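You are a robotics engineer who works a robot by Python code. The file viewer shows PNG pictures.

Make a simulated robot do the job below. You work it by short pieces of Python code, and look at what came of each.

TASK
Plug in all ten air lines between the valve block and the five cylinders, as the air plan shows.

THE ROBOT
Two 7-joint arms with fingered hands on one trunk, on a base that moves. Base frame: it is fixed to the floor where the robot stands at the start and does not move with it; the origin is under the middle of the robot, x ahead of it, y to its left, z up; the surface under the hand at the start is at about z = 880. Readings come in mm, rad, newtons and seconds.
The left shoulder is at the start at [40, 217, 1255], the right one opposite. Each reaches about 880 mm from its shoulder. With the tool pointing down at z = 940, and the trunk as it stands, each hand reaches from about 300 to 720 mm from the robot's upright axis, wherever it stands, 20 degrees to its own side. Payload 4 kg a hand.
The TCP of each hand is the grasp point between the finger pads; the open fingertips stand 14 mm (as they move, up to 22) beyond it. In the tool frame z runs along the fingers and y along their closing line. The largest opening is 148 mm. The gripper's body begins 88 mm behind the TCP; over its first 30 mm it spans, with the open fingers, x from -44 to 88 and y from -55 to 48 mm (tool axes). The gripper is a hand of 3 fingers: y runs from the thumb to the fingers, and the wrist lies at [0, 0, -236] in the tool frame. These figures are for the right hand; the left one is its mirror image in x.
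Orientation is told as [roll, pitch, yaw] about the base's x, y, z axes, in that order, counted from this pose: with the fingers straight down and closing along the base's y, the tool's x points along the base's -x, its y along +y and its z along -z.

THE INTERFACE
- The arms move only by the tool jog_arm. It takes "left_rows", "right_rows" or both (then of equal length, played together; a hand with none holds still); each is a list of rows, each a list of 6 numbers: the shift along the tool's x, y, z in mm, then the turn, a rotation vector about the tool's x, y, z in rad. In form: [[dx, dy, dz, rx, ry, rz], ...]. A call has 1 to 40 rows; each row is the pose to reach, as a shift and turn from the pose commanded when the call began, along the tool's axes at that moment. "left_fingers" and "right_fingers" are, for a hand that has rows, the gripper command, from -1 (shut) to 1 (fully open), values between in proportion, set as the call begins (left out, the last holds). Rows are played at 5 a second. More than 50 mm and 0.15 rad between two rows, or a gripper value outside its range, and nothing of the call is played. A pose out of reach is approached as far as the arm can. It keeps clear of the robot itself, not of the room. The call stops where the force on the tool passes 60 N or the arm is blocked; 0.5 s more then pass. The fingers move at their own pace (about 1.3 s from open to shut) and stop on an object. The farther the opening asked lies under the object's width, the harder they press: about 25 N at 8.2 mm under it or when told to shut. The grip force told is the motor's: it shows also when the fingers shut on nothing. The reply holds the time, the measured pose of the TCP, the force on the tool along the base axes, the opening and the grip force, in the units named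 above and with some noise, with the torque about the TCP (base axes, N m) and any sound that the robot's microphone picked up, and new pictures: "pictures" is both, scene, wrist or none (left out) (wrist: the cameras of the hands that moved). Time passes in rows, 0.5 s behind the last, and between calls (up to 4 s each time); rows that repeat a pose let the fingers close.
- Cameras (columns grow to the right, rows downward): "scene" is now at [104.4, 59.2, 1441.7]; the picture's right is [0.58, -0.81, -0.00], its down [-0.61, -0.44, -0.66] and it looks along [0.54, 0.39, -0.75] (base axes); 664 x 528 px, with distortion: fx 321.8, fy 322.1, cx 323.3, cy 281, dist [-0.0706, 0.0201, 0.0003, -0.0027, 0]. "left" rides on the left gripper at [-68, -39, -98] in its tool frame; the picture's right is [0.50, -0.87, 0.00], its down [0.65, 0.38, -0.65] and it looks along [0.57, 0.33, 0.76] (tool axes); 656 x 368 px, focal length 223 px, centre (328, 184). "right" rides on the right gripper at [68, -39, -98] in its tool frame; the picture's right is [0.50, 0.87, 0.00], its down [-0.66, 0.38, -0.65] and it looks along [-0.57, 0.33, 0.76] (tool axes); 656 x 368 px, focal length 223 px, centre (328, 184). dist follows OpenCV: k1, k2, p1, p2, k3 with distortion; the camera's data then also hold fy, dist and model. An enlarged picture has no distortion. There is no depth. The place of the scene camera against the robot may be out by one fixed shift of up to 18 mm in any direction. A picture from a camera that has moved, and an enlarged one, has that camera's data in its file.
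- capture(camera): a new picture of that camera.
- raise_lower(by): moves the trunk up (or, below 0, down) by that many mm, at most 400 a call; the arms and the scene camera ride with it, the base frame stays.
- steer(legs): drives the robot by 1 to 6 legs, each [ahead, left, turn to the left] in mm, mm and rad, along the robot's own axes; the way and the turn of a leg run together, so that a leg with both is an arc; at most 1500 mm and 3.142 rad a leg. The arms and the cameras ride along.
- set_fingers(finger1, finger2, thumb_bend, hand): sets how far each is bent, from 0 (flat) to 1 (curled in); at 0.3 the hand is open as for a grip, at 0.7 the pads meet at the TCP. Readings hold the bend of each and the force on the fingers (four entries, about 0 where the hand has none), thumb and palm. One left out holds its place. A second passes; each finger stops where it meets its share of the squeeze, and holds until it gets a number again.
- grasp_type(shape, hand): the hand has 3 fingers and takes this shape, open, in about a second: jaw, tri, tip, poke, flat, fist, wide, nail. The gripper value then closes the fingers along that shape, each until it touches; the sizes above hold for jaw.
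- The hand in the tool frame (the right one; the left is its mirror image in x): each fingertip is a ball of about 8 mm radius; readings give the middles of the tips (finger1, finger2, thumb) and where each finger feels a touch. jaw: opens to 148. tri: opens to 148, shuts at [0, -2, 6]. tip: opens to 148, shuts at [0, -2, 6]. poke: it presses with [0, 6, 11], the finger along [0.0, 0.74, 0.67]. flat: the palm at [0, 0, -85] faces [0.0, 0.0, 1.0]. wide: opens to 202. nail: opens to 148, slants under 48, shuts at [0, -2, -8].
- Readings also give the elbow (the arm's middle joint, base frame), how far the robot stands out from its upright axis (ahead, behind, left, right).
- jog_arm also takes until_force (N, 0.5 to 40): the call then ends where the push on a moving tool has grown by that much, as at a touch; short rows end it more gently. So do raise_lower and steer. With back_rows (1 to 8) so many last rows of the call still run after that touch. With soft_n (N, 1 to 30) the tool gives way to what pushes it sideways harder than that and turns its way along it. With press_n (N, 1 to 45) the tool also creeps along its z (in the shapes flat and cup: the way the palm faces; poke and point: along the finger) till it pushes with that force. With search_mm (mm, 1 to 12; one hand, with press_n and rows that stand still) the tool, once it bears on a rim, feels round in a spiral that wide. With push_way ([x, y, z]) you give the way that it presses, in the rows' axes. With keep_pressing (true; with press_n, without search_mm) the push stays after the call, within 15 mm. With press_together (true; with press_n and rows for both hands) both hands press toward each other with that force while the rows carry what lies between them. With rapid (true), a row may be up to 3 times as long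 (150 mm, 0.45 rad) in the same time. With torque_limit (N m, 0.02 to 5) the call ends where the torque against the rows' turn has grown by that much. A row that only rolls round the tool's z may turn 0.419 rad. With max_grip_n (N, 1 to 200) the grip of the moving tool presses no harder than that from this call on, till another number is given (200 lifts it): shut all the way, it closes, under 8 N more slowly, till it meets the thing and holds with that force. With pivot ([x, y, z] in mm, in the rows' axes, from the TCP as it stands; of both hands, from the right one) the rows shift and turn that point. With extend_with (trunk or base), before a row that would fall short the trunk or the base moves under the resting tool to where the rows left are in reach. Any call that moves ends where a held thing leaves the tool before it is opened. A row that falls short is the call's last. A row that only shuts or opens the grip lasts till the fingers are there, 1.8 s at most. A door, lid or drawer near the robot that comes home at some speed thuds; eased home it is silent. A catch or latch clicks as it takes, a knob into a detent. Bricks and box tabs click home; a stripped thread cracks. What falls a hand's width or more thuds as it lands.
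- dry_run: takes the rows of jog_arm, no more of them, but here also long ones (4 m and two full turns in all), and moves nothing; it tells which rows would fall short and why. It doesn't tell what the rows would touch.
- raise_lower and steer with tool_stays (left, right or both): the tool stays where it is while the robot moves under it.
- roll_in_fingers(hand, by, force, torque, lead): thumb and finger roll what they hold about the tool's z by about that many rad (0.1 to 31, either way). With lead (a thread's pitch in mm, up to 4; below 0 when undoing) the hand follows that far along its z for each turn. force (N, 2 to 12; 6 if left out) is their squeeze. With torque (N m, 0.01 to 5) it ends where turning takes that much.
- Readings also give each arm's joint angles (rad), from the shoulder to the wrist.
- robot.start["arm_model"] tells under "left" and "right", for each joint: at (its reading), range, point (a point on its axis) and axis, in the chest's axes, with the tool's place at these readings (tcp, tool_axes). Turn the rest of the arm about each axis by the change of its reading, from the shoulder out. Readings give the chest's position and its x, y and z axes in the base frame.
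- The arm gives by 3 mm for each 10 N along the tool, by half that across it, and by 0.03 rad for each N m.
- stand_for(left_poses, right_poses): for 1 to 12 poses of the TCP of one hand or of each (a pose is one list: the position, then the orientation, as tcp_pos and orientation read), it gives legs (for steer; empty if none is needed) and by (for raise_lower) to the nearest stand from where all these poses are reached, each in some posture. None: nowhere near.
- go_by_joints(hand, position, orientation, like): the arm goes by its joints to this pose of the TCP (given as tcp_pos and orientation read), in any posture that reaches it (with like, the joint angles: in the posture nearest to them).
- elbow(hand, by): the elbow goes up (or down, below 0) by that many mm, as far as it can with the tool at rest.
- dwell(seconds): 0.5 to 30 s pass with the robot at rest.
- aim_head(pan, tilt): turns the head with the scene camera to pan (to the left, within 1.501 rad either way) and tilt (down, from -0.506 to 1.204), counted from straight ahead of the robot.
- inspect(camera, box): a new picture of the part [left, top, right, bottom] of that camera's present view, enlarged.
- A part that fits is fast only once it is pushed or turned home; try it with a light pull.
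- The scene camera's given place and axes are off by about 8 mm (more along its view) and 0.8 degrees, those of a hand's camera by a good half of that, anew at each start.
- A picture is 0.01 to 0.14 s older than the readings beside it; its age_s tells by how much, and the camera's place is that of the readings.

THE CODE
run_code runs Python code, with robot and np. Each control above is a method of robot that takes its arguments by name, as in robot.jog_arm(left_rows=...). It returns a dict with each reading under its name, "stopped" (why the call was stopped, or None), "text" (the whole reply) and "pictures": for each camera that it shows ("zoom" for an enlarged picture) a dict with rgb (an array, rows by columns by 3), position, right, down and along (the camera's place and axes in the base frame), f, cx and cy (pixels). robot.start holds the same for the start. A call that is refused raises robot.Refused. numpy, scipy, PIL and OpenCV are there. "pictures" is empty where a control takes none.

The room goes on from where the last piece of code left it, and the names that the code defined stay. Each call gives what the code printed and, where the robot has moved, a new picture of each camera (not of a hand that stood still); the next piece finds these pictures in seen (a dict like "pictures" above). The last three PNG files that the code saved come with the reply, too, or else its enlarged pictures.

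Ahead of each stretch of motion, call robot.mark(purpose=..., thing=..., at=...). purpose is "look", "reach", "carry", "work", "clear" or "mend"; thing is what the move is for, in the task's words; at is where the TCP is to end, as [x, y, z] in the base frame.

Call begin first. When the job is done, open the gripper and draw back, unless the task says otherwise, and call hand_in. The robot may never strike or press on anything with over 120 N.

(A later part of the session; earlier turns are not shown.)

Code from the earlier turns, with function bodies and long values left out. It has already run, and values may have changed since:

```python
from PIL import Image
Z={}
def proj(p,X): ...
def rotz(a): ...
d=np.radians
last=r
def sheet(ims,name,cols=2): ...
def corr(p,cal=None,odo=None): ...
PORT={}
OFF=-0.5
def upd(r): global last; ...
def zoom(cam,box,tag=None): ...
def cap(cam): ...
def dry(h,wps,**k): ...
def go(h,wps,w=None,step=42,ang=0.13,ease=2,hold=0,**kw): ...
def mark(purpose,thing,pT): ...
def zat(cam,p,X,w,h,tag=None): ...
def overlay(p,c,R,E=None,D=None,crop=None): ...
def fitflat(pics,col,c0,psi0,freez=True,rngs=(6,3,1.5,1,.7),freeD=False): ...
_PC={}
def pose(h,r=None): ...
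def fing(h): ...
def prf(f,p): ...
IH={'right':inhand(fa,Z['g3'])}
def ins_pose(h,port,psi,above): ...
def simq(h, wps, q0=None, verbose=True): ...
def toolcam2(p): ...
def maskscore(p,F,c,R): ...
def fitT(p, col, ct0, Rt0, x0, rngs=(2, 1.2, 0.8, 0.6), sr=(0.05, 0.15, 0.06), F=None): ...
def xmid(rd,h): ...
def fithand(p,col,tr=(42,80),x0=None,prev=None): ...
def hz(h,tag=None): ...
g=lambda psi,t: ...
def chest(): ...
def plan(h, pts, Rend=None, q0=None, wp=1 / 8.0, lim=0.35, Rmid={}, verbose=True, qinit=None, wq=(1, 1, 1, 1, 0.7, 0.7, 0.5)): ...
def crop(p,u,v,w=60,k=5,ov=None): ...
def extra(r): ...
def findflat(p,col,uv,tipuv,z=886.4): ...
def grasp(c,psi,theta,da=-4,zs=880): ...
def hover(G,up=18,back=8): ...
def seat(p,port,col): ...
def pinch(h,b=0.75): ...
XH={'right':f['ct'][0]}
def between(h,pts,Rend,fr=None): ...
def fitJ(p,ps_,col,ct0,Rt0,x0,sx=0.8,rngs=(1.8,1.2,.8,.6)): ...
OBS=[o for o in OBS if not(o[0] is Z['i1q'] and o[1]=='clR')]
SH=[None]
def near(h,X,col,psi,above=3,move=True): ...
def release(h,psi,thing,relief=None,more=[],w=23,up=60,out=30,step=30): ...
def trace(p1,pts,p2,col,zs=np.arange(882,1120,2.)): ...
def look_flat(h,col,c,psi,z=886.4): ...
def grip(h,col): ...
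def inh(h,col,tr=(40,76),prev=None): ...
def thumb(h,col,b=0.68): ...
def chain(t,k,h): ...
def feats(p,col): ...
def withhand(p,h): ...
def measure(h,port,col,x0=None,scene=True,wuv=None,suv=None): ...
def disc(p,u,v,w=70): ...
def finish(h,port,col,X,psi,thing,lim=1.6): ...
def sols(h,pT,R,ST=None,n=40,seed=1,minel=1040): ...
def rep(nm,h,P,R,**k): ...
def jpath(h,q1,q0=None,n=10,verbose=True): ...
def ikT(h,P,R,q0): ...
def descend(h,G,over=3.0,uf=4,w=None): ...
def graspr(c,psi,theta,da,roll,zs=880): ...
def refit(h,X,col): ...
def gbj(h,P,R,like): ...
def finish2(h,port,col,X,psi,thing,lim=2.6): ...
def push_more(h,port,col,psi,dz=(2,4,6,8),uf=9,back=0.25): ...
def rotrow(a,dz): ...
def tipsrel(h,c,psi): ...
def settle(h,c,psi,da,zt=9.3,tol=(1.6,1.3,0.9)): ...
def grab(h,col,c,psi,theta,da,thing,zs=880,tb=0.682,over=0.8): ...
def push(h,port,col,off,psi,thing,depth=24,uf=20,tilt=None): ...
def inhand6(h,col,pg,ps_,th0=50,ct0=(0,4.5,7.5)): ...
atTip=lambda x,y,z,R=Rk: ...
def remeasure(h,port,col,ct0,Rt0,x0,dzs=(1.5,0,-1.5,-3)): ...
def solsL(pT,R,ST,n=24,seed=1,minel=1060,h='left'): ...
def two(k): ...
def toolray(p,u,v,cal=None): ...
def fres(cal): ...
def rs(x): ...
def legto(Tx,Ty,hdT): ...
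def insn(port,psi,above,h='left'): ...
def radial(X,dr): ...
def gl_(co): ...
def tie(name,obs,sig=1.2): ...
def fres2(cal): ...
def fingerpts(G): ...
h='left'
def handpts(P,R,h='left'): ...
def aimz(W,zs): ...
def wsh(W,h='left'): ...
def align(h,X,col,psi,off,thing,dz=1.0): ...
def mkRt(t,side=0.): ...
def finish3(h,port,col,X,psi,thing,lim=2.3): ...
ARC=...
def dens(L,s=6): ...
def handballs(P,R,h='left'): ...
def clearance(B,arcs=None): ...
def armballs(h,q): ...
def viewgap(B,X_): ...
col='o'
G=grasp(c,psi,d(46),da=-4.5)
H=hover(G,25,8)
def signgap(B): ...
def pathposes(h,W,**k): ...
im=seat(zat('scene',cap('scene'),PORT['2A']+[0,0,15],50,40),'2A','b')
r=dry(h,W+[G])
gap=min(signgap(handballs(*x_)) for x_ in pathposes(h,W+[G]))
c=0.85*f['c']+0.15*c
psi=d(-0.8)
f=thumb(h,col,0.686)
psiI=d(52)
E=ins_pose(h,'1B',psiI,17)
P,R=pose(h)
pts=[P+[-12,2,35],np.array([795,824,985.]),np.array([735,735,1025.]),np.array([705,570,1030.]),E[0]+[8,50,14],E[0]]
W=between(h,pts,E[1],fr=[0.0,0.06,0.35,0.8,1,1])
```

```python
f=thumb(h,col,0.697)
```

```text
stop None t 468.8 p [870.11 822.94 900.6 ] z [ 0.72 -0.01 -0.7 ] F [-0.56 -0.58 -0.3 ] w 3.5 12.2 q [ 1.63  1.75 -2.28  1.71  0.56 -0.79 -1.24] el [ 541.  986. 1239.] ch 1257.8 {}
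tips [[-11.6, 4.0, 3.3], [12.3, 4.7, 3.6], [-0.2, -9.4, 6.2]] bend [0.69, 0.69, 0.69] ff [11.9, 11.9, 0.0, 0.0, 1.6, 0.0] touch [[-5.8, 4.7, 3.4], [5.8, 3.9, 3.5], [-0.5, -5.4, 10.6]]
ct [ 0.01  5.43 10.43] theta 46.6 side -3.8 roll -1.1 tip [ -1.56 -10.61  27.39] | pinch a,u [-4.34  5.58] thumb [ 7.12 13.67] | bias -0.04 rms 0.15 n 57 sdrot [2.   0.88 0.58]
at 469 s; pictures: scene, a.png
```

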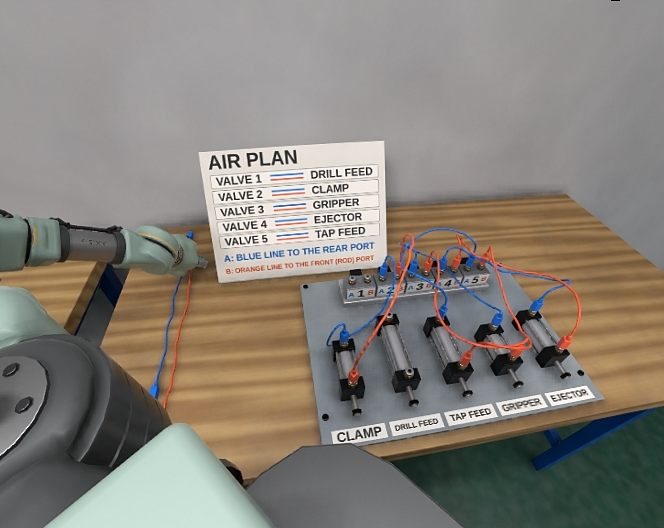

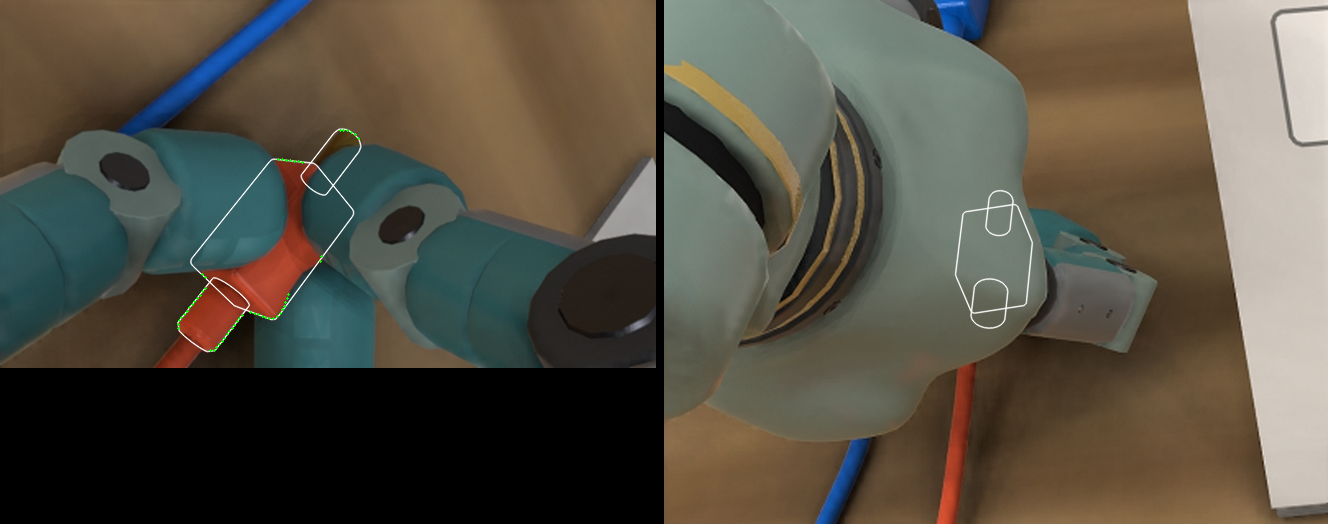

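```python
IH0=IH[h];IH[h]=(np.array([-0.4,5.2,9.5]),mkRt(49,-2.5));E=ins_pose(h,'1B',psiI,18)
pts=[P+[-12,2,35],np.array([795,824,985.]),np.array([735,735,1025.]),np.array([705,570,1030.]),E[0]+[8,50,14],E[0]]
W=between(h,pts,E[1],fr=[0.0,0.06,0.35,0.8,1,1]);r=dry(h,W)
if 'every row' in r['text']:
    mark('carry','last orange air line to valve port 1B',E[0]);go(h,W,hold=1);fing(h)
    X=measure(h,'1B',col,x0=-0.5)
```

```text
19 every row is in reach
left fingertips at the last pose, as now bent (base frame): [[542.0, 582.0, 997.0], [564.0, 572.0, 998.0], [557.0, 585.0, 986.0]]
stop None t 473.2 p [683.89 422.   997.69] z [-0.37 -0.54 -0.75] F [-0.58  0.15  0.2 ] w 2.9 12.7 q [ 1.3   1.17 -1.44  1.45  2.51 -1.29 -0.92] el [ 638.  797. 1221.] ch 1258.2 {}
tips [[-11.6, 4.0, 3.3], [12.3, 4.7, 3.6], [0.1, -9.1, 6.3]] bend [0.69, 0.69, 0.7] ff [11.8, 11.7, 0.0, 0.0, 1.7, 0.0] touch [[-7.1, 4.0, 3.4], [5.9, 4.1, 3.8], [-0.2, -3.1, 11.5]]
ct [-0.5   7.42 11.82] theta 68.8 side 0.2 roll 26.2 tip [-0.41 -1.03 33.64] | pinch a,u [-6.69  5.64] thumb [ 0.82 15.75] | bias 0.28 rms 0.35 n 36 sdrot [2.43 0.68 1.13]
wrist hole [ 0.42 -2.92  0.  ] scene hole [-0.48  0.03  0.  ] tri [ 0.07 -0.45  0.63] [1.0, 1.0]
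joint ct [-1.41  6.67 10.32] tip [-0.96 -1.33 32.31] n 38 20 rms 0.24
port [ 0.59 -0.91  1.29] tip-port [-6.7  -7.42 18.5 ] axis [-0.17 -0.32 -0.93]
at 473 s; pictures: scene, left, a.png
```

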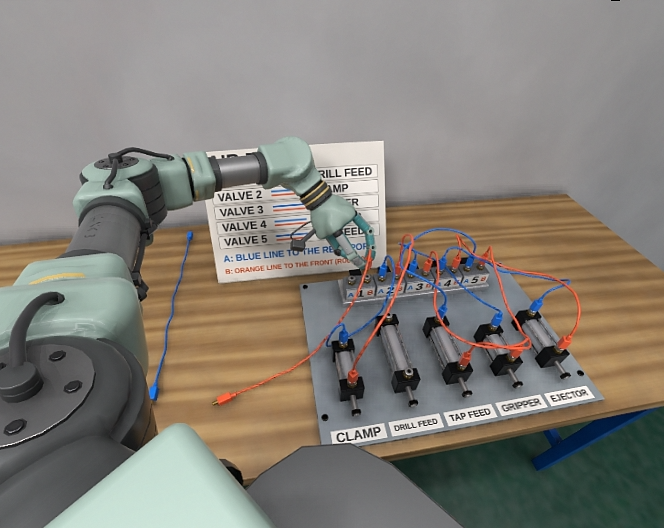

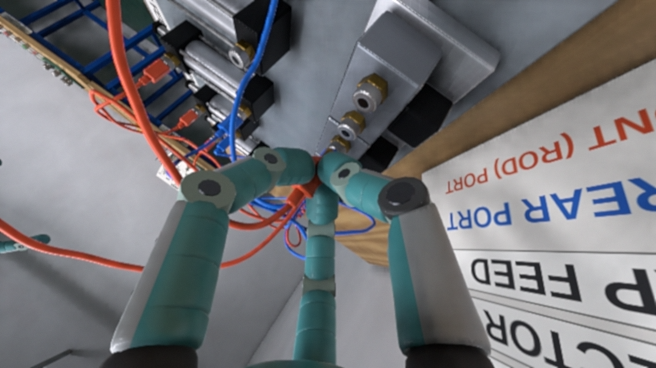

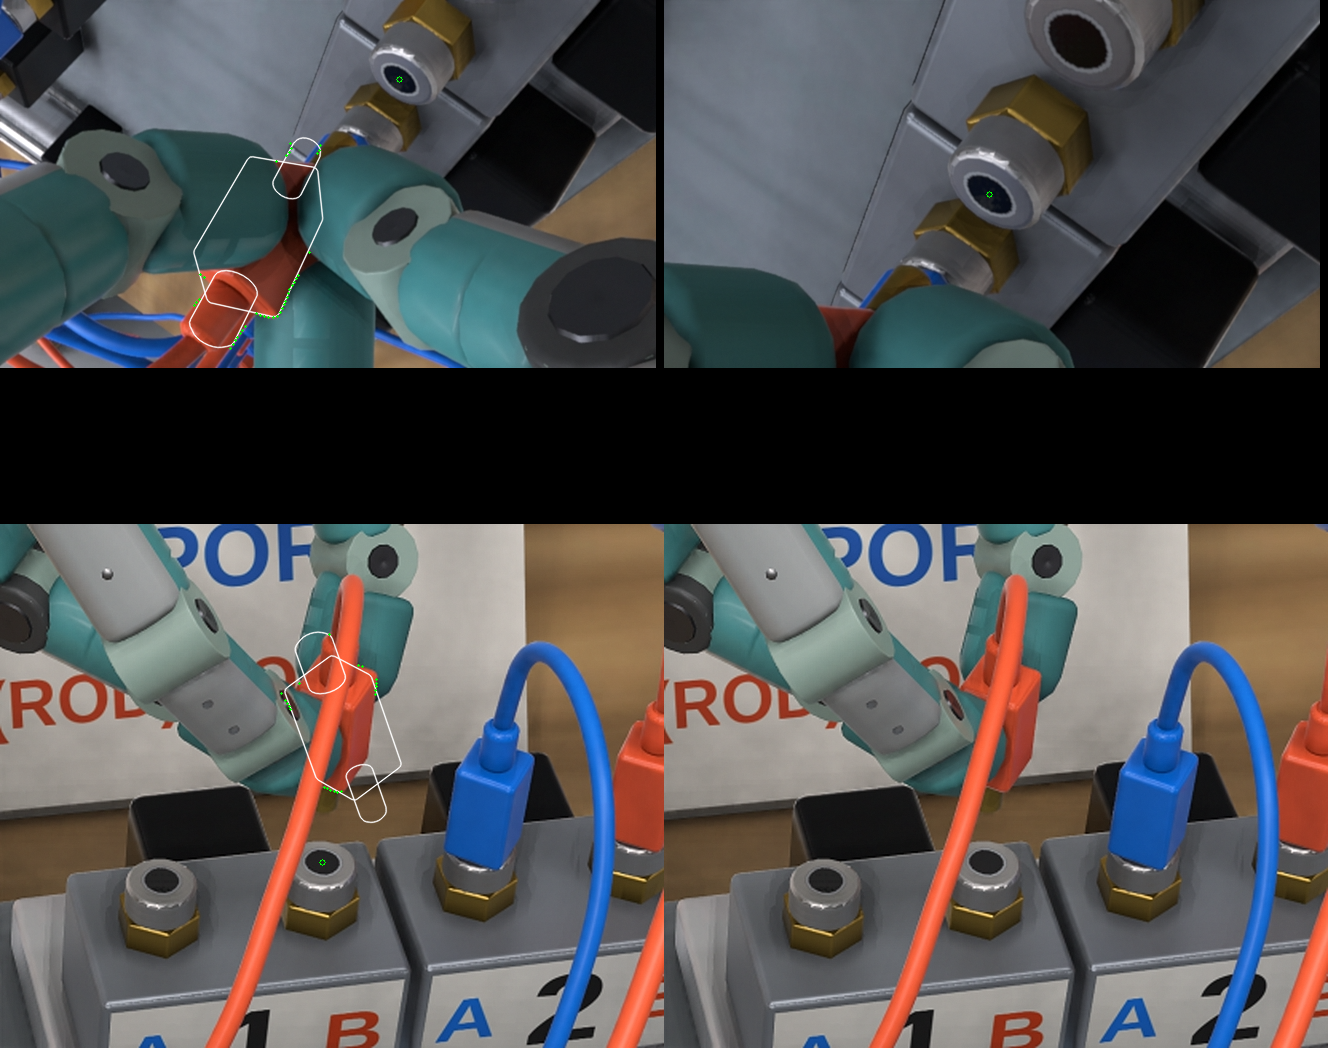

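```python
def adopt(h,port,col,ct0,Rt0,x0,dz):
    out=remeasure(h,port,col,np.array(ct0,float),Rt0,x0,dzs=(dz,));X_,f,shf,ff_=out[0]
    os_=OBS[-1];ps_=dict(os_[0]);sh=np.array(os_[2:4])-(proj(corr(ps_),X_)[0]+OFF);ps_['cx']+=sh[0];ps_['cy']+=sh[1]
    IH[h]=(f['ct'],f['Rt']);XH[h]=f['ct'][0];SH[0]=sh/ps_['f'];print('theta',np.degrees(np.arcsin(f['Rt'][2,0])))
    sheet([overlay(Z['mh'],f['c'],f['R'],f['Es'][0]),overlay(ps_,f['c'],f['R'],f['Es'][-1])],'a.png');return X_
X=adopt(h,'1B',col,[-0.5,5.0,9.5],mkRt(47.5,-3),-0.5,0.8)
```

```text
joint ct [-0.67  5.08  9.35] tip [ -1.69 -10.01  27.21] n 49 79 rms 0.08
dz 0.8 port [ 0.53 -1.68  0.8 ] tip-port [-1.04  1.52 17.11] axis [-0.   -0.02 -1.  ]
theta 49.75524004853261
at 473 s; pictures: a.png
```

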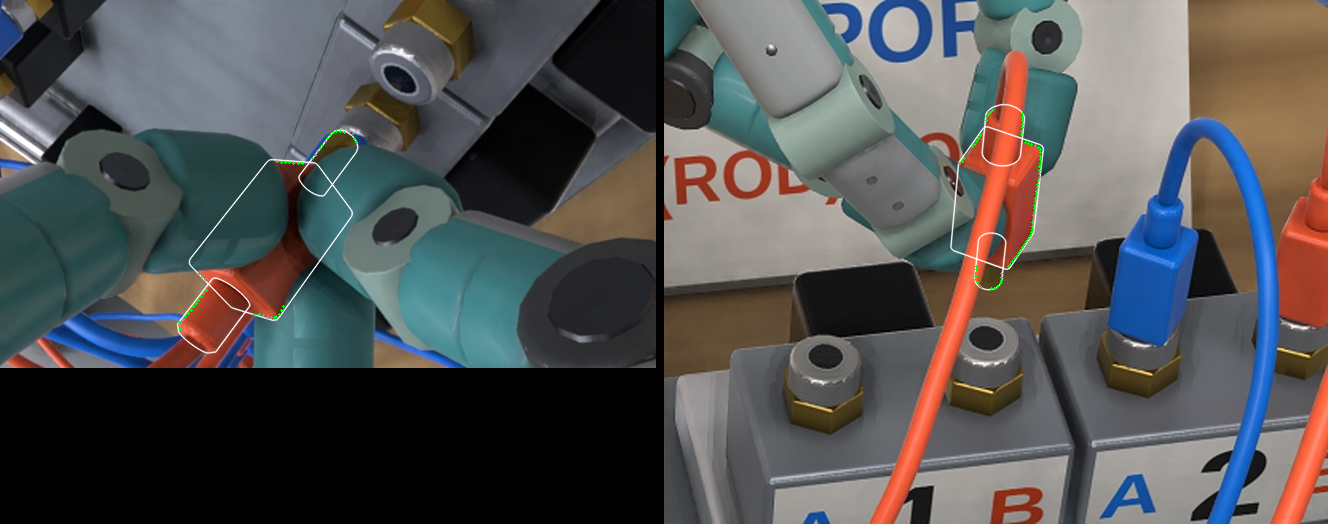

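```python
r=finish3(h,'1B',col,X,psiI,'last orange air line into valve port 1B')
```

```text
stop None t 473.9 p [685.94 418.04 983.74] z [-0.36 -0.53 -0.76] F [-0.58 -0.26 -0.6 ] w 2.9 12.2 q [ 1.28  1.16 -1.45  1.44  2.48 -1.26 -0.92] el [ 635.  792. 1214.] ch 1258.3 {}
tips [[-11.6, 4.0, 3.3], [12.3, 4.7, 3.6], [0.1, -9.1, 6.3]] bend [0.69, 0.69, 0.7] ff [11.7, 11.7, 0.0, 0.0, 1.6, 0.0] touch [[-7.0, 3.7, 2.6], [6.4, 3.3, 4.6], [-0.8, -4.5, 11.2]]
tip-port [ 1.08 -2.42  2.98] axis [-0.02 -0.03 -1.  ] n 59 shift in hand [ 0.02 -0.36 -0.22]
joint ct [-0.6   4.67  9.06] tip [ -2.03 -10.75  26.61] n 58 62 rms 0.22
tip-port [ 1.45 -1.1   2.99] axis [-0.01  0.03 -1.  ]
stop None t 476.7 p [685.02 419.41 966.03] z [-0.27 -0.41 -0.87] F [ 1.34  0.37 16.8 ] w 3.7 15.0 q [ 1.34  1.11 -1.51  1.5   2.27 -1.29 -0.71] el [ 642.  775. 1220.] ch 1259.9 {'heard': 'snap'}
tips [[-11.0, 4.8, 2.1], [12.4, 5.2, 4.3], [-0.4, -10.4, 5.1]] bend [0.7, 0.68, 0.68] ff [15.1, 15.4, 0.1, 0.1, 0.3, 0.0] touch [[-6.1, 4.5, 3.8], [7.0, 4.3, 4.3], None]
tilt 11 went [ -0.92   1.37 -17.71] heard snap
1B gap -1.0 xy [-0.01 -0.03] n 24
at 477 s; pictures: scene, left, near.png, refit.png, a.png
```

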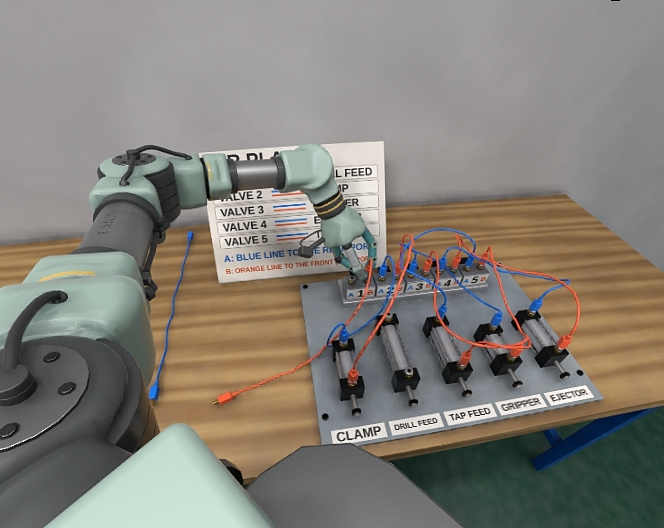

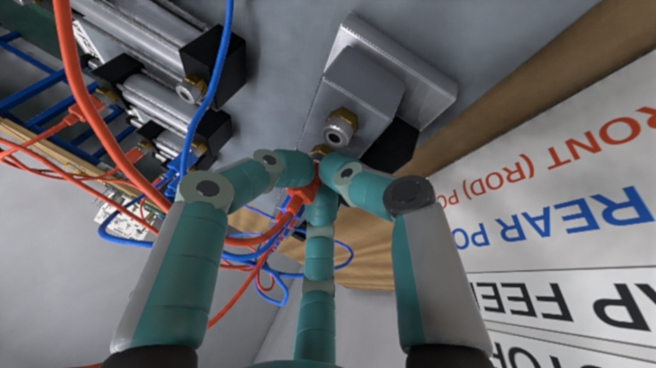

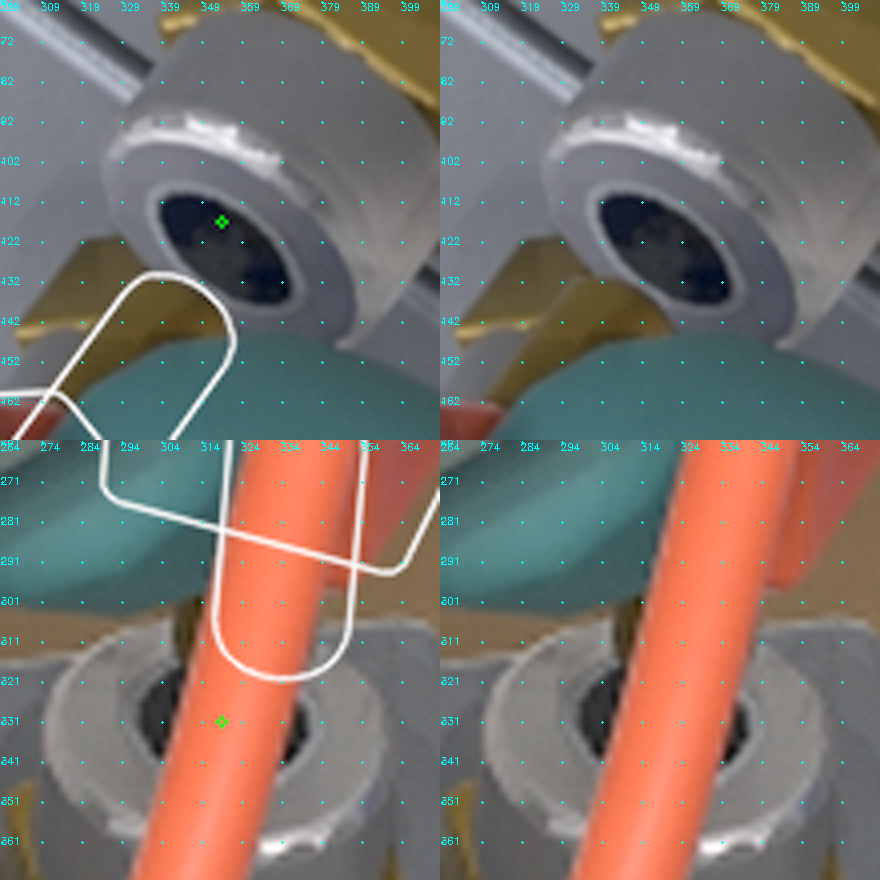

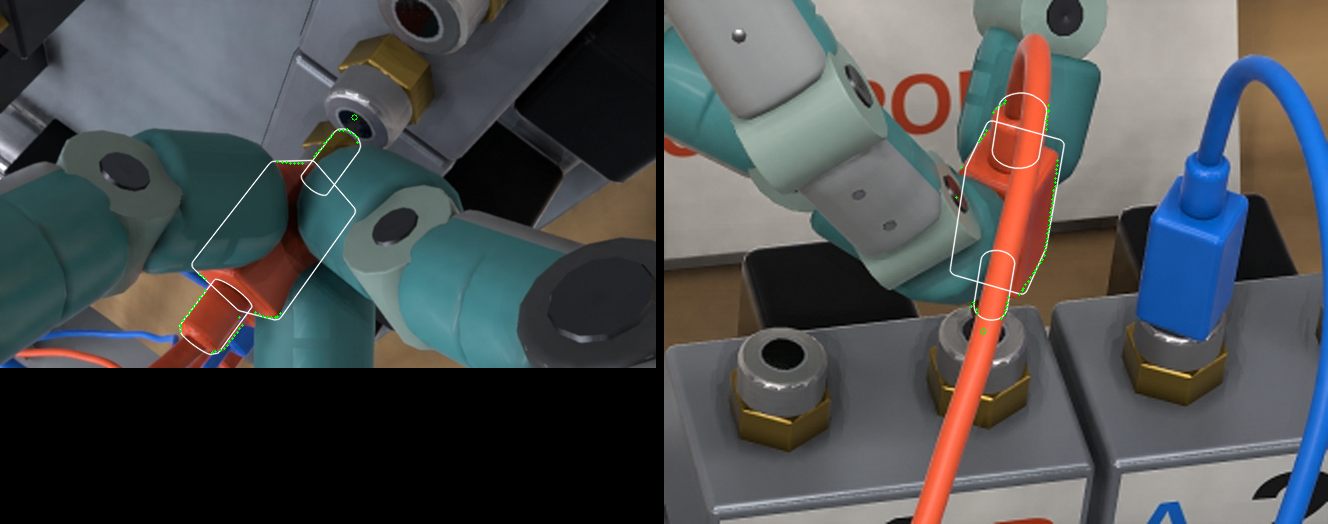

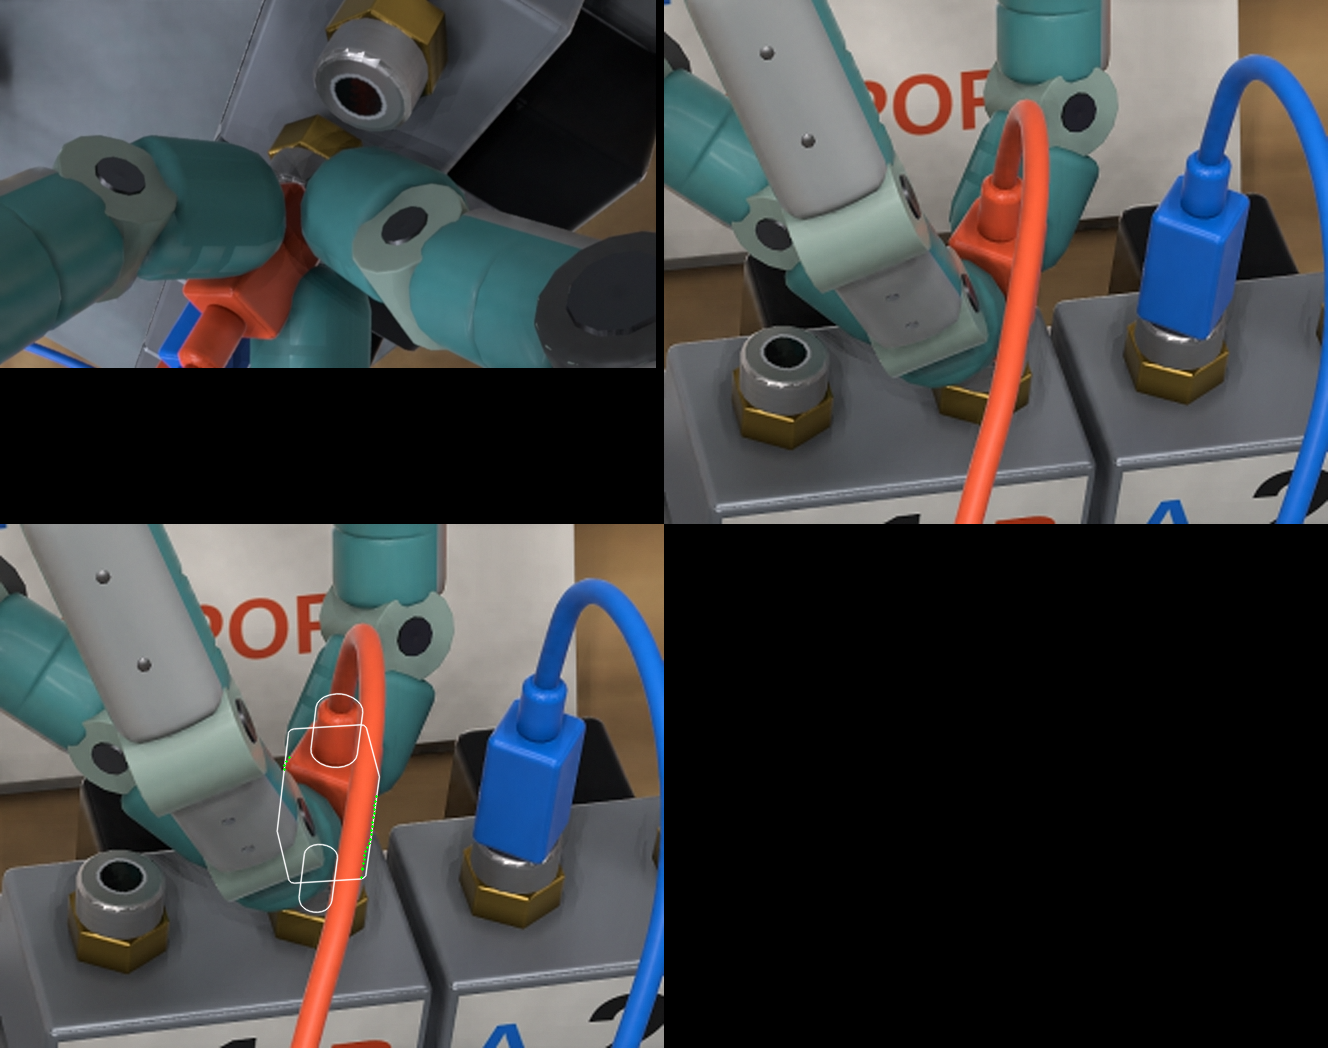

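```python
p=zoom('scene',[190,365,270,429],'So4N');fo=findflat(p,'o',(290,265),(190,310));sheet([overlay(p,fo['c'],fo['R'],fo['Es'][0]),zoom('scene',[200,230,430,420],'Sw')],'a.png')
c=fo['c']+[1.8,-1.8,0];psi=fo['psi']
G=grasp(c,psi,d(47),da=-4.5);H=hover(G,25,8);rep('G',h,*G)
P,R=pose(h);hv=rotz(psiI)[:,0];W0=[P+hv*5+[0,0,14],P+hv*38+[0,0,62]]
pts=[np.array([680,560,1050.]),np.array([580,660,1015.]),H[0]+[14,-14,30],H[0]]
W=between(h,W0+pts,H[1],fr=[0,0,0.25,0.68,0.96,1]);dry(h,W+[G]);simq(h,W+[G]);wsh(W)
print([min(clearance(handballs(*x_)).values()) for x_ in pathposes(h,W+[G])])
```

```text
plug [480.33 723.89 886.4 ] psi 107.8 rms 0.31 [165]
G | +1 m 0.18 [ 0.81  1.12 -1.36  2.14 -2.64  2.61  2.82] el1138 | -1 m 0.37 [ 1.05  1.13 -1.67  2.14  2.48 -2.34  1.61] el1168
18 every row is in reach
left fingertips at the last pose, as now bent (base frame): [[277.0, 815.0, 890.0], [296.0, 829.0, 889.0], [280.0, 832.0, 899.0]]
True [ 1.36  1.11 -1.51  1.47  2.3  -1.33 -0.71] [ 640.  773. 1224.]
True [ 1.41  1.13 -1.5   1.46  2.34 -1.4  -0.7 ] [ 640.  779. 1234.]
True [ 1.47  1.17 -1.5   1.45  2.4  -1.5  -0.66] [ 638.  793. 1246.]
True [ 1.54  1.23 -1.55  1.55  2.37 -1.6  -0.48] [ 634.  812. 1258.]
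True [ 1.61  1.29 -1.59  1.65  2.36 -1.7  -0.3 ] [ 628.  836. 1266.]
True [ 1.66  1.34 -1.62  1.75  2.37 -1.81 -0.12] [ 622.  853. 1270.]
True [ 1.7   1.36 -1.66  1.83  2.38 -1.91  0.06] [ 619.  859. 1273.]
True [ 1.73  1.37 -1.7   1.9   2.4  -2.    0.25] [ 618.  863. 1274.]
True [ 1.75  1.37 -1.75  1.98  2.43 -2.09  0.44] [ 618.  863. 1275.]
True [ 1.77  1.36 -1.81  2.05  2.46 -2.16  0.64] [ 619.  860. 1275.]
True [ 1.77  1.34 -1.87  2.11  2.5  -2.21  0.82] [ 622.  852. 1276.]
True [ 1.77  1.3  -1.94  2.15  2.53 -2.24  0.99] [ 626.  841. 1276.]
True [ 1.75  1.25 -2.01  2.19  2.54 -2.23  1.14] [ 631.  824. 1275.]
True [ 1.71  1.19 -2.06  2.21  2.54 -2.19  1.27] [ 636.  802. 1269.]
True [ 1.64  1.13 -2.11  2.21  2.52 -2.14  1.37] [ 640.  780. 1258.]
True [ 1.53  1.08 -2.14  2.19  2.45 -2.07  1.42] [ 642.  766. 1238.]
True [ 1.45  1.07 -2.14  2.16  2.38 -2.02  1.41] [ 640.  765. 1222.]
True [ 1.41  1.07 -2.13  2.15  2.33 -2.    1.39] [ 639.  765. 1214.]
[688. 423. 980.] [-0.27 -0.41 -0.87] wr-sh 516.0
[ 708.  449. 1028.] [-0.27 -0.41 -0.87] wr-sh 521.0
[ 680.  560. 1050.] [-0.16 -0.14 -0.98] wr-sh 456.0
[ 580.  660. 1015.] [-0.13  0.39 -0.91] wr-sh 364.0
[500. 697. 956.] [-0.21  0.67 -0.72] wr-sh 350.0
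[486. 711. 926.] [-0.22  0.7  -0.68] wr-sh 356.0
[(22, 'fR'), (37, 'fR'), (68, 'fR'), (97, 'fR'), (129, 'fR'), (138, 'fL'), (136, 'fL'), (134, 'fL'), (131, 'fL'), (129, 'fL'), (125, 'fL'), (123, 'fL'), (113, 'body'), (94, 'body'), (77, 'body'), (63, 'neck'), (49, 'neck'), (43, 'neck')]
at 477 s; pictures: scene, a.png
```

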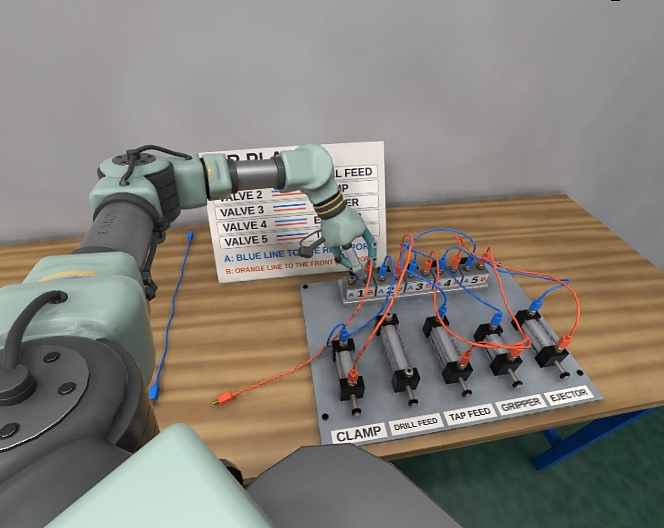

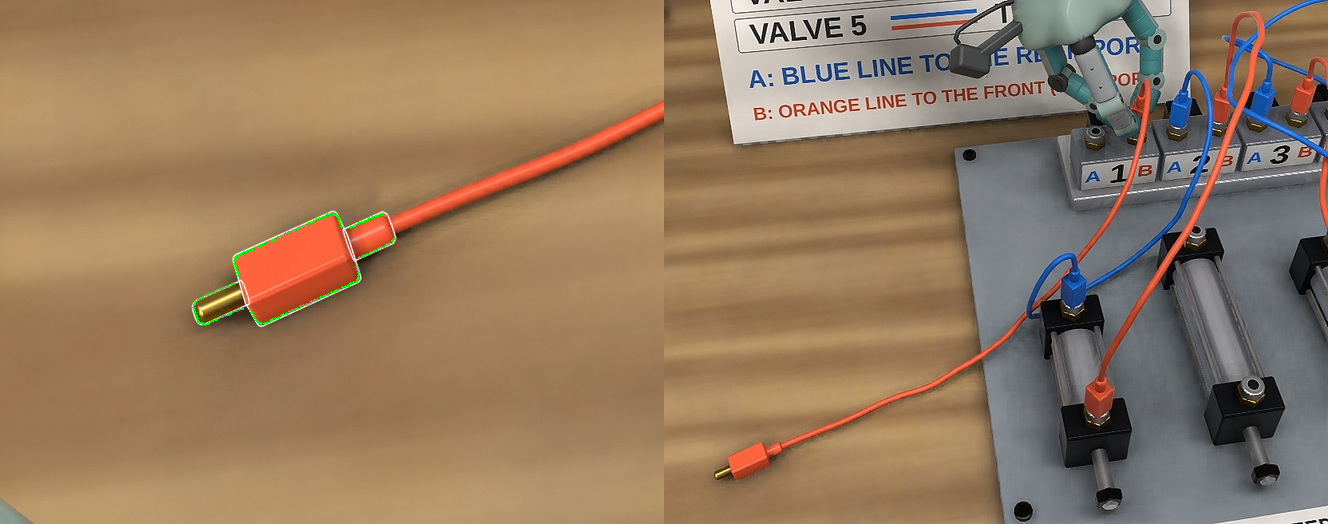

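```python
r=release(h,psiI,'last orange air line at valve port 1B',up=62,out=38,w=25)
im=seat(zat('scene',cap('scene'),PORT['1B']+[0,0,15],50,40),'1B','o');Image.fromarray(im).save('b.png')
p=zat('scene',cap('scene'),fo['c'],80,64,'So4N');fo=fitflat([p],'o',fo['c'],fo['psi'],freez=False,rngs=(6,3,1.2,.8));print(fo['c'],np.degrees(fo['psi']),fo['rms'],fo['n'])
if fo['rms']<0.5 and np.linalg.norm(fo['c']-c)<15:
    c=fo['c']+[1.8,-1.8,0];psi=fo['psi'];G=grasp(c,psi,d(48),da=-4.5);H=hover(G,25,8)
    pts=[np.array([680,560,1050.]),np.array([580,660,1015.]),H[0]+[14,-14,30],H[0]]
    W=between(h,pts,H[1],fr=[0.25,0.68,0.96,1]);r=dry(h,W+[G])
    if 'every row' in r['text']:
        mark('reach','last orange air line, free plug',G[0]);go(h,W,hold=1);fing(h)
        f=look_flat(h,col,c,psi)
```

```text
stop None t 478.6 p [ 706.72  449.01 1029.1 ] z [-0.27 -0.4  -0.88] F [ 0.76  0.53 -0.1 ] w 25.9 0.0 q [ 1.46  1.18 -1.48  1.49  2.39 -1.51 -0.65] el [ 638.  798. 1244.] ch 1260.3 {}
heard None
1B gap -1.0 xy [-0.01 -0.15] n 77
[480.29 723.98 886.39] 107.86480947270088 0.30717558780722215 [165]
16 every row is in reach
left fingertips at the last pose, as now bent (base frame): [[273.0, 809.0, 890.0], [303.0, 827.0, 891.0], [278.0, 835.0, 913.0]]
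stop None t 482.7 p [487.97 712.09 927.6 ] z [-0.23  0.71 -0.67] F [0.73 0.02 0.2 ] w 25.9 0.0 q [ 1.48  1.08 -2.14  2.18  2.43 -2.07  1.45] el [ 643.  767. 1231.] ch 1263.0 {}
tips [[-18.4, 10.4, 6.6], [17.0, 10.4, 4.3], [0.0, -19.8, 5.3]] bend [0.63, 0.64, 0.63] ff [0.0, 0.1, 0.1, 0.1, 0.0, 0.0] touch None
plug [481.79 720.62 886.4 ] psi 108.0 rms 0.23 [77] moved [-0.3  -1.56]
at 483 s; pictures: scene, left, b.png, a.png
```

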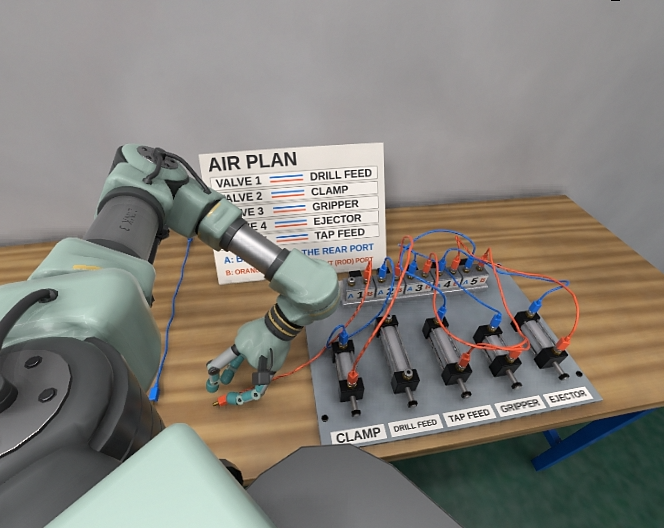

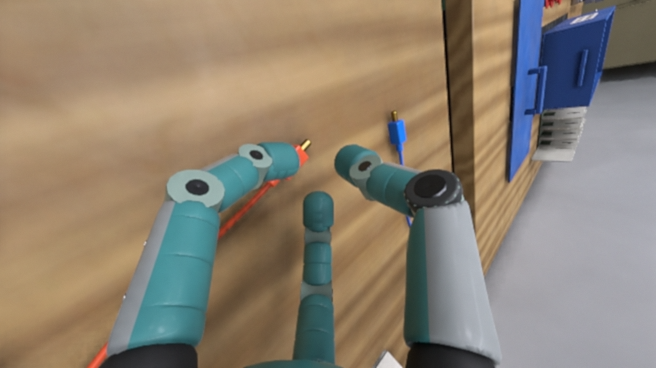

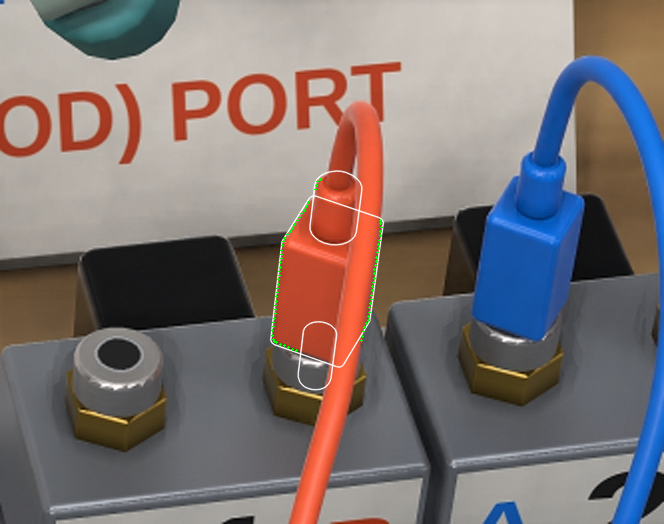

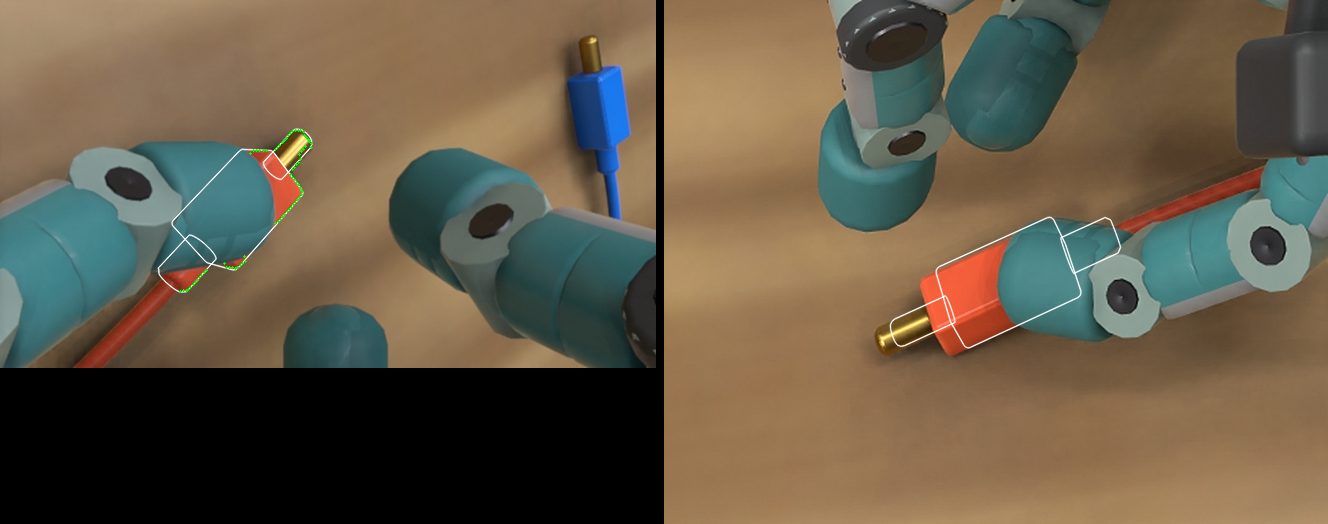

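```python
c=0.85*f['c']+0.15*c
f=grab(h,col,c,psi,d(48),-4.3,'last orange air line, free plug')
```

```text
stop None t 484.7 p [481.23 717.42 899.41] z [-0.23  0.71 -0.67] F [ 1.13 -0.81  2.2 ] w 26.1 0.1 q [ 1.38  1.07 -2.12  2.15  2.33 -2.    1.41] el [ 640.  763. 1211.] ch 1263.1 {}
tips [[-16.9, 8.9, 6.1], [17.0, 10.4, 4.3], [0.0, -19.8, 5.3]] bend [0.64, 0.64, 0.63] ff [1.0, 0.9, 0.0, 0.0, 0.0, 0.1] touch [[-17.8, 15.3, 11.7], [20.2, 17.1, 10.6], None]
off [-1.76  0.13 -1.81]
tips [[-5.1, 18.5, 8.1], [-5.2, -15.3, 8.1]]
tips [[-18.1, 11.7, 6.2], [17.5, 10.4, 5.8], [0.0, -19.8, 5.3]] bend [0.63, 0.63, 0.63] ff [0.0, 0.4, 0.0, 0.0, 0.1, 0.0] touch [None, [14.7, 13.9, 15.4], None]
tips [[-5.2, 16.9, 8.8], [-5.3, -19.4, 8.7]]
NOT pinched
at 485 s; pictures: scene, left, a.png
```

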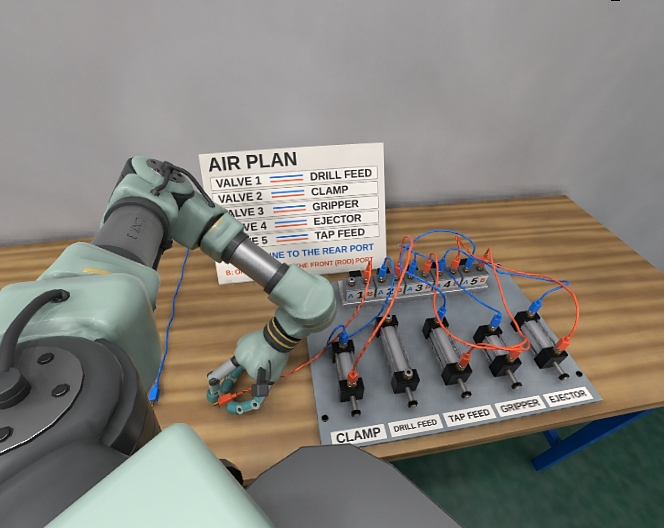

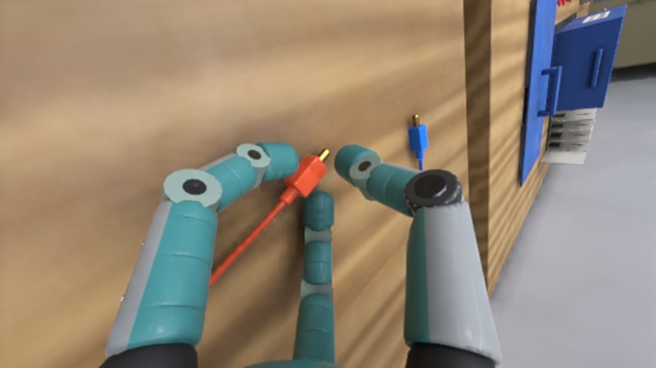

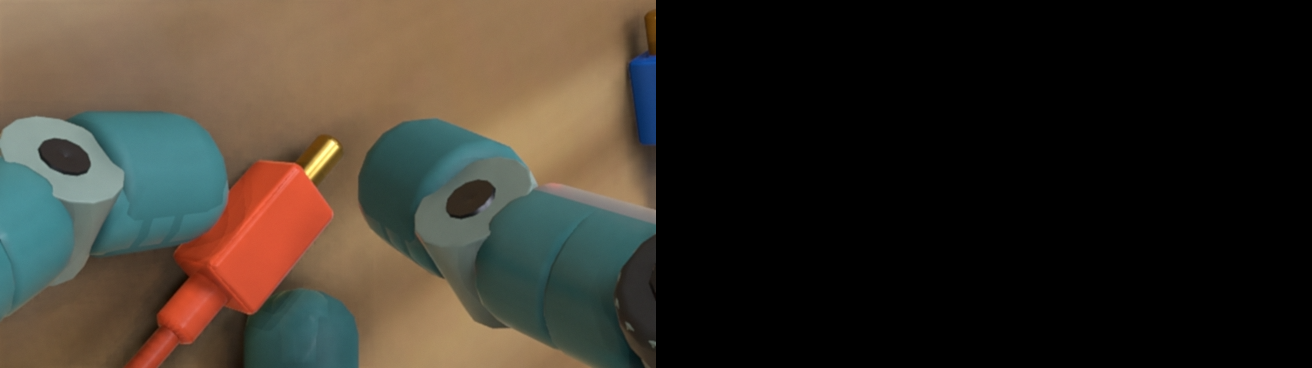

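```python
P,R=pose(h);v=rotz(psi)@np.array([-0.3,0.7,0.7])
upd(robot.jog_arm(left_rows=[[float(x) for x in np.r_[R.T@v,0,0,0]]]));fing(h);t=tipsrel(h,c,psi);print(t)
if max(last[h+'_finger forces'][:2])<0.3 and t[:,2].max()<11:
    pinch(h,0.9);f=inh(h,col)
```

```text
tips [[-18.3, 10.4, 6.2], [18.6, 9.5, 5.5], [0.0, -19.8, 5.3]] bend [0.63, 0.64, 0.63] ff [0.0, 0.0, 0.1, 0.0, 0.1, 0.0] touch None
[[ -4.52  18.44   9.34]
 [ -4.56 -17.87   9.37]]
stop None t 487.1 p [482.37 718.62 900.75] z [-0.23  0.71 -0.67] F [-0.49 -0.29 -0.1 ] w 10.2 11.6 q [ 1.39  1.07 -2.12  2.15  2.34 -2.01  1.41] el [ 641.  764. 1213.] ch 1263.0 {}
tips [[-12.2, 1.5, 1.6], [11.6, 3.1, 2.3], [0.0, -19.8, 5.3]] bend [0.7, 0.7, 0.63] ff [11.8, 11.8, 0.0, 0.0, 0.0, 0.1] touch [[-6.9, 2.6, 2.4], [6.3, 1.5, 1.8], None]
ct [0.02 2.28 9.5 ] theta 43.2 side 0.5 roll -4.0 tip [  0.23 -14.77  25.52] | pinch a,u [-5.19  5.49] thumb [13.21 18.14] | bias -0.07 rms 0.10 n 76 sdrot [1.52 1.02 0.57]
at 487 s; pictures: scene, left, a.png
```

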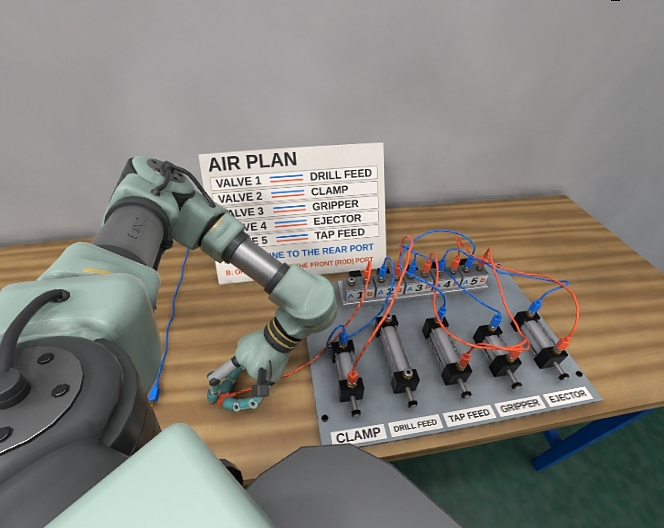

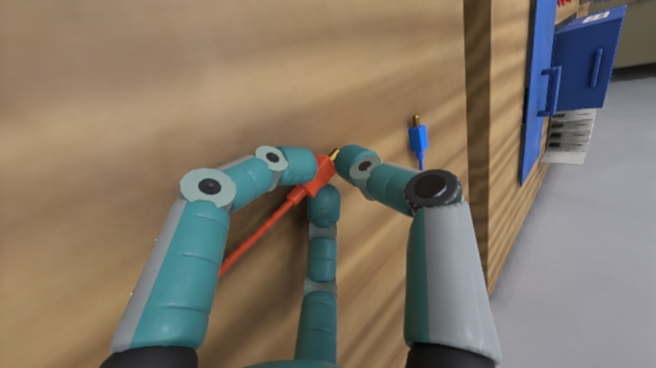

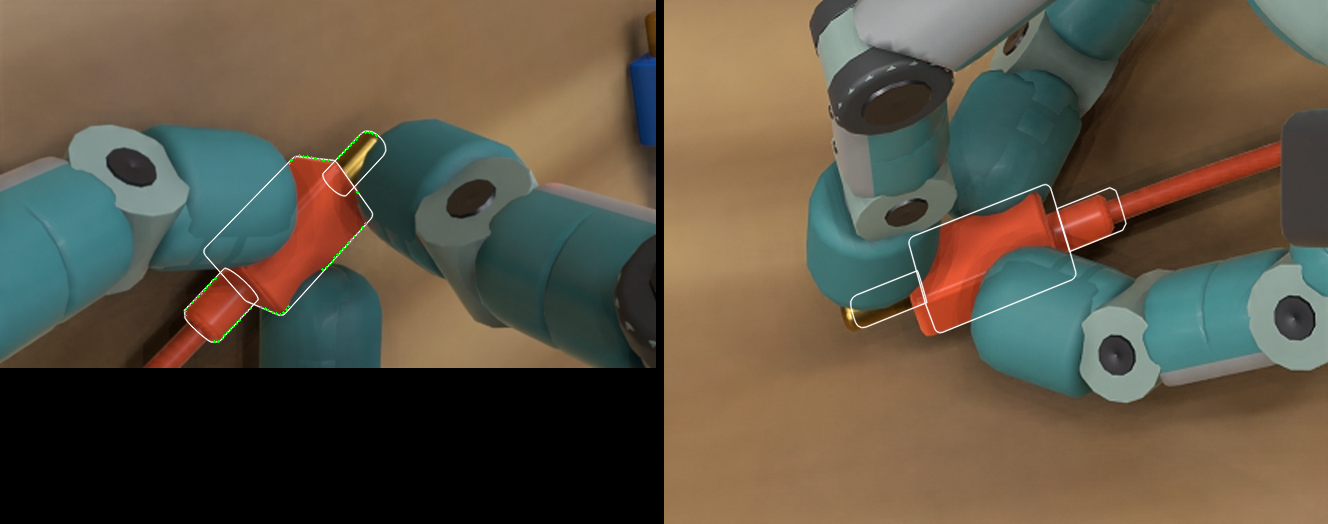

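```python
f=thumb(h,col,0.688)
pS=zoom('scene',[315,225,475,400],'Sd');Image.fromarray(np.asarray(pS['rgb'],np.uint8)).resize((1328,1048)).save('b.png')
keys=[k_ for k_ in _PC if k_[0]=='left'][-12:]
for k_ in keys:
    q_=corr(_PC[k_]);u_=proj(q_,np.array(ARC['clO'],float)[1:6]);vis=[(0<a_<656 and 0<b_<368 and (np.array(X_)-q_['position'])@q_['along']>0) for (a_,b_),X_ in zip(u_,ARC['clO'][1:6])];print(k_,q_['position'].round(),vis)
```

```text
stop None t 488.0 p [482.38 718.62 900.75] z [-0.23  0.71 -0.67] F [-0.12 -0.07 -0.3 ] w 3.4 13.0 q [ 1.39  1.07 -2.12  2.15  2.34 -2.01  1.41] el [ 641.  764. 1213.] ch 1263.0 {}
tips [[-11.6, 2.1, 1.7], [11.1, 3.1, 2.1], [-0.2, -11.4, 5.7]] bend [0.7, 0.7, 0.68] ff [12.1, 12.0, 0.0, 0.0, 1.4, 0.0] touch [[-6.7, 3.3, 2.0], [5.9, 2.7, 2.4], [-0.1, -6.2, 8.9]]
ct [ 0.01  4.22 10.01] theta 48.3 side 0.8 roll -2.3 tip [  0.32 -11.34  27.49] | pinch a,u [-4.98  6.6 ] thumb [ 7.16 14.53] | bias -0.04 rms 0.12 n 62 sdrot [1.76 0.8  0.5 ]
('left', 187) [ 833.  893. 1003.] [np.False_, np.False_, np.False_, np.False_, np.False_]
('left', 188) [ 833.  893. 1003.] [np.False_, np.False_, np.False_, np.False_, np.False_]
('left', 189) [ 689.  545. 1038.] [np.False_, np.False_, np.False_, np.False_, np.True_]
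('left', 190) [ 689.  540. 1027.] [np.False_, np.False_, np.False_, np.False_, np.False_]
('left', 191) [ 681.  534. 1027.] [np.False_, np.False_, np.False_, np.False_, np.False_]
('left', 192) [ 703.  563. 1091.] [np.False_, np.False_, np.False_, np.False_, np.True_]
('left', 193) [ 435.  651. 1028.] [np.False_, np.False_, np.False_, np.False_, np.False_]
('left', 194) [ 428.  656. 1000.] [np.False_, np.False_, np.False_, np.False_, np.False_]
('left', 195) [ 431.  657. 1001.] [np.False_, np.False_, np.False_, np.False_, np.False_]
('left', 196) [ 429.  657. 1002.] [np.False_, np.False_, np.False_, np.False_, np.False_]
('left', 197) [ 429.  657. 1002.] [np.False_, np.False_, np.False_, np.False_, np.False_]
('left', 198) [ 429.  657. 1002.] [np.False_, np.False_, np.False_, np.False_, np.False_]
at 488 s; pictures: scene, left, a.png, b.png
```

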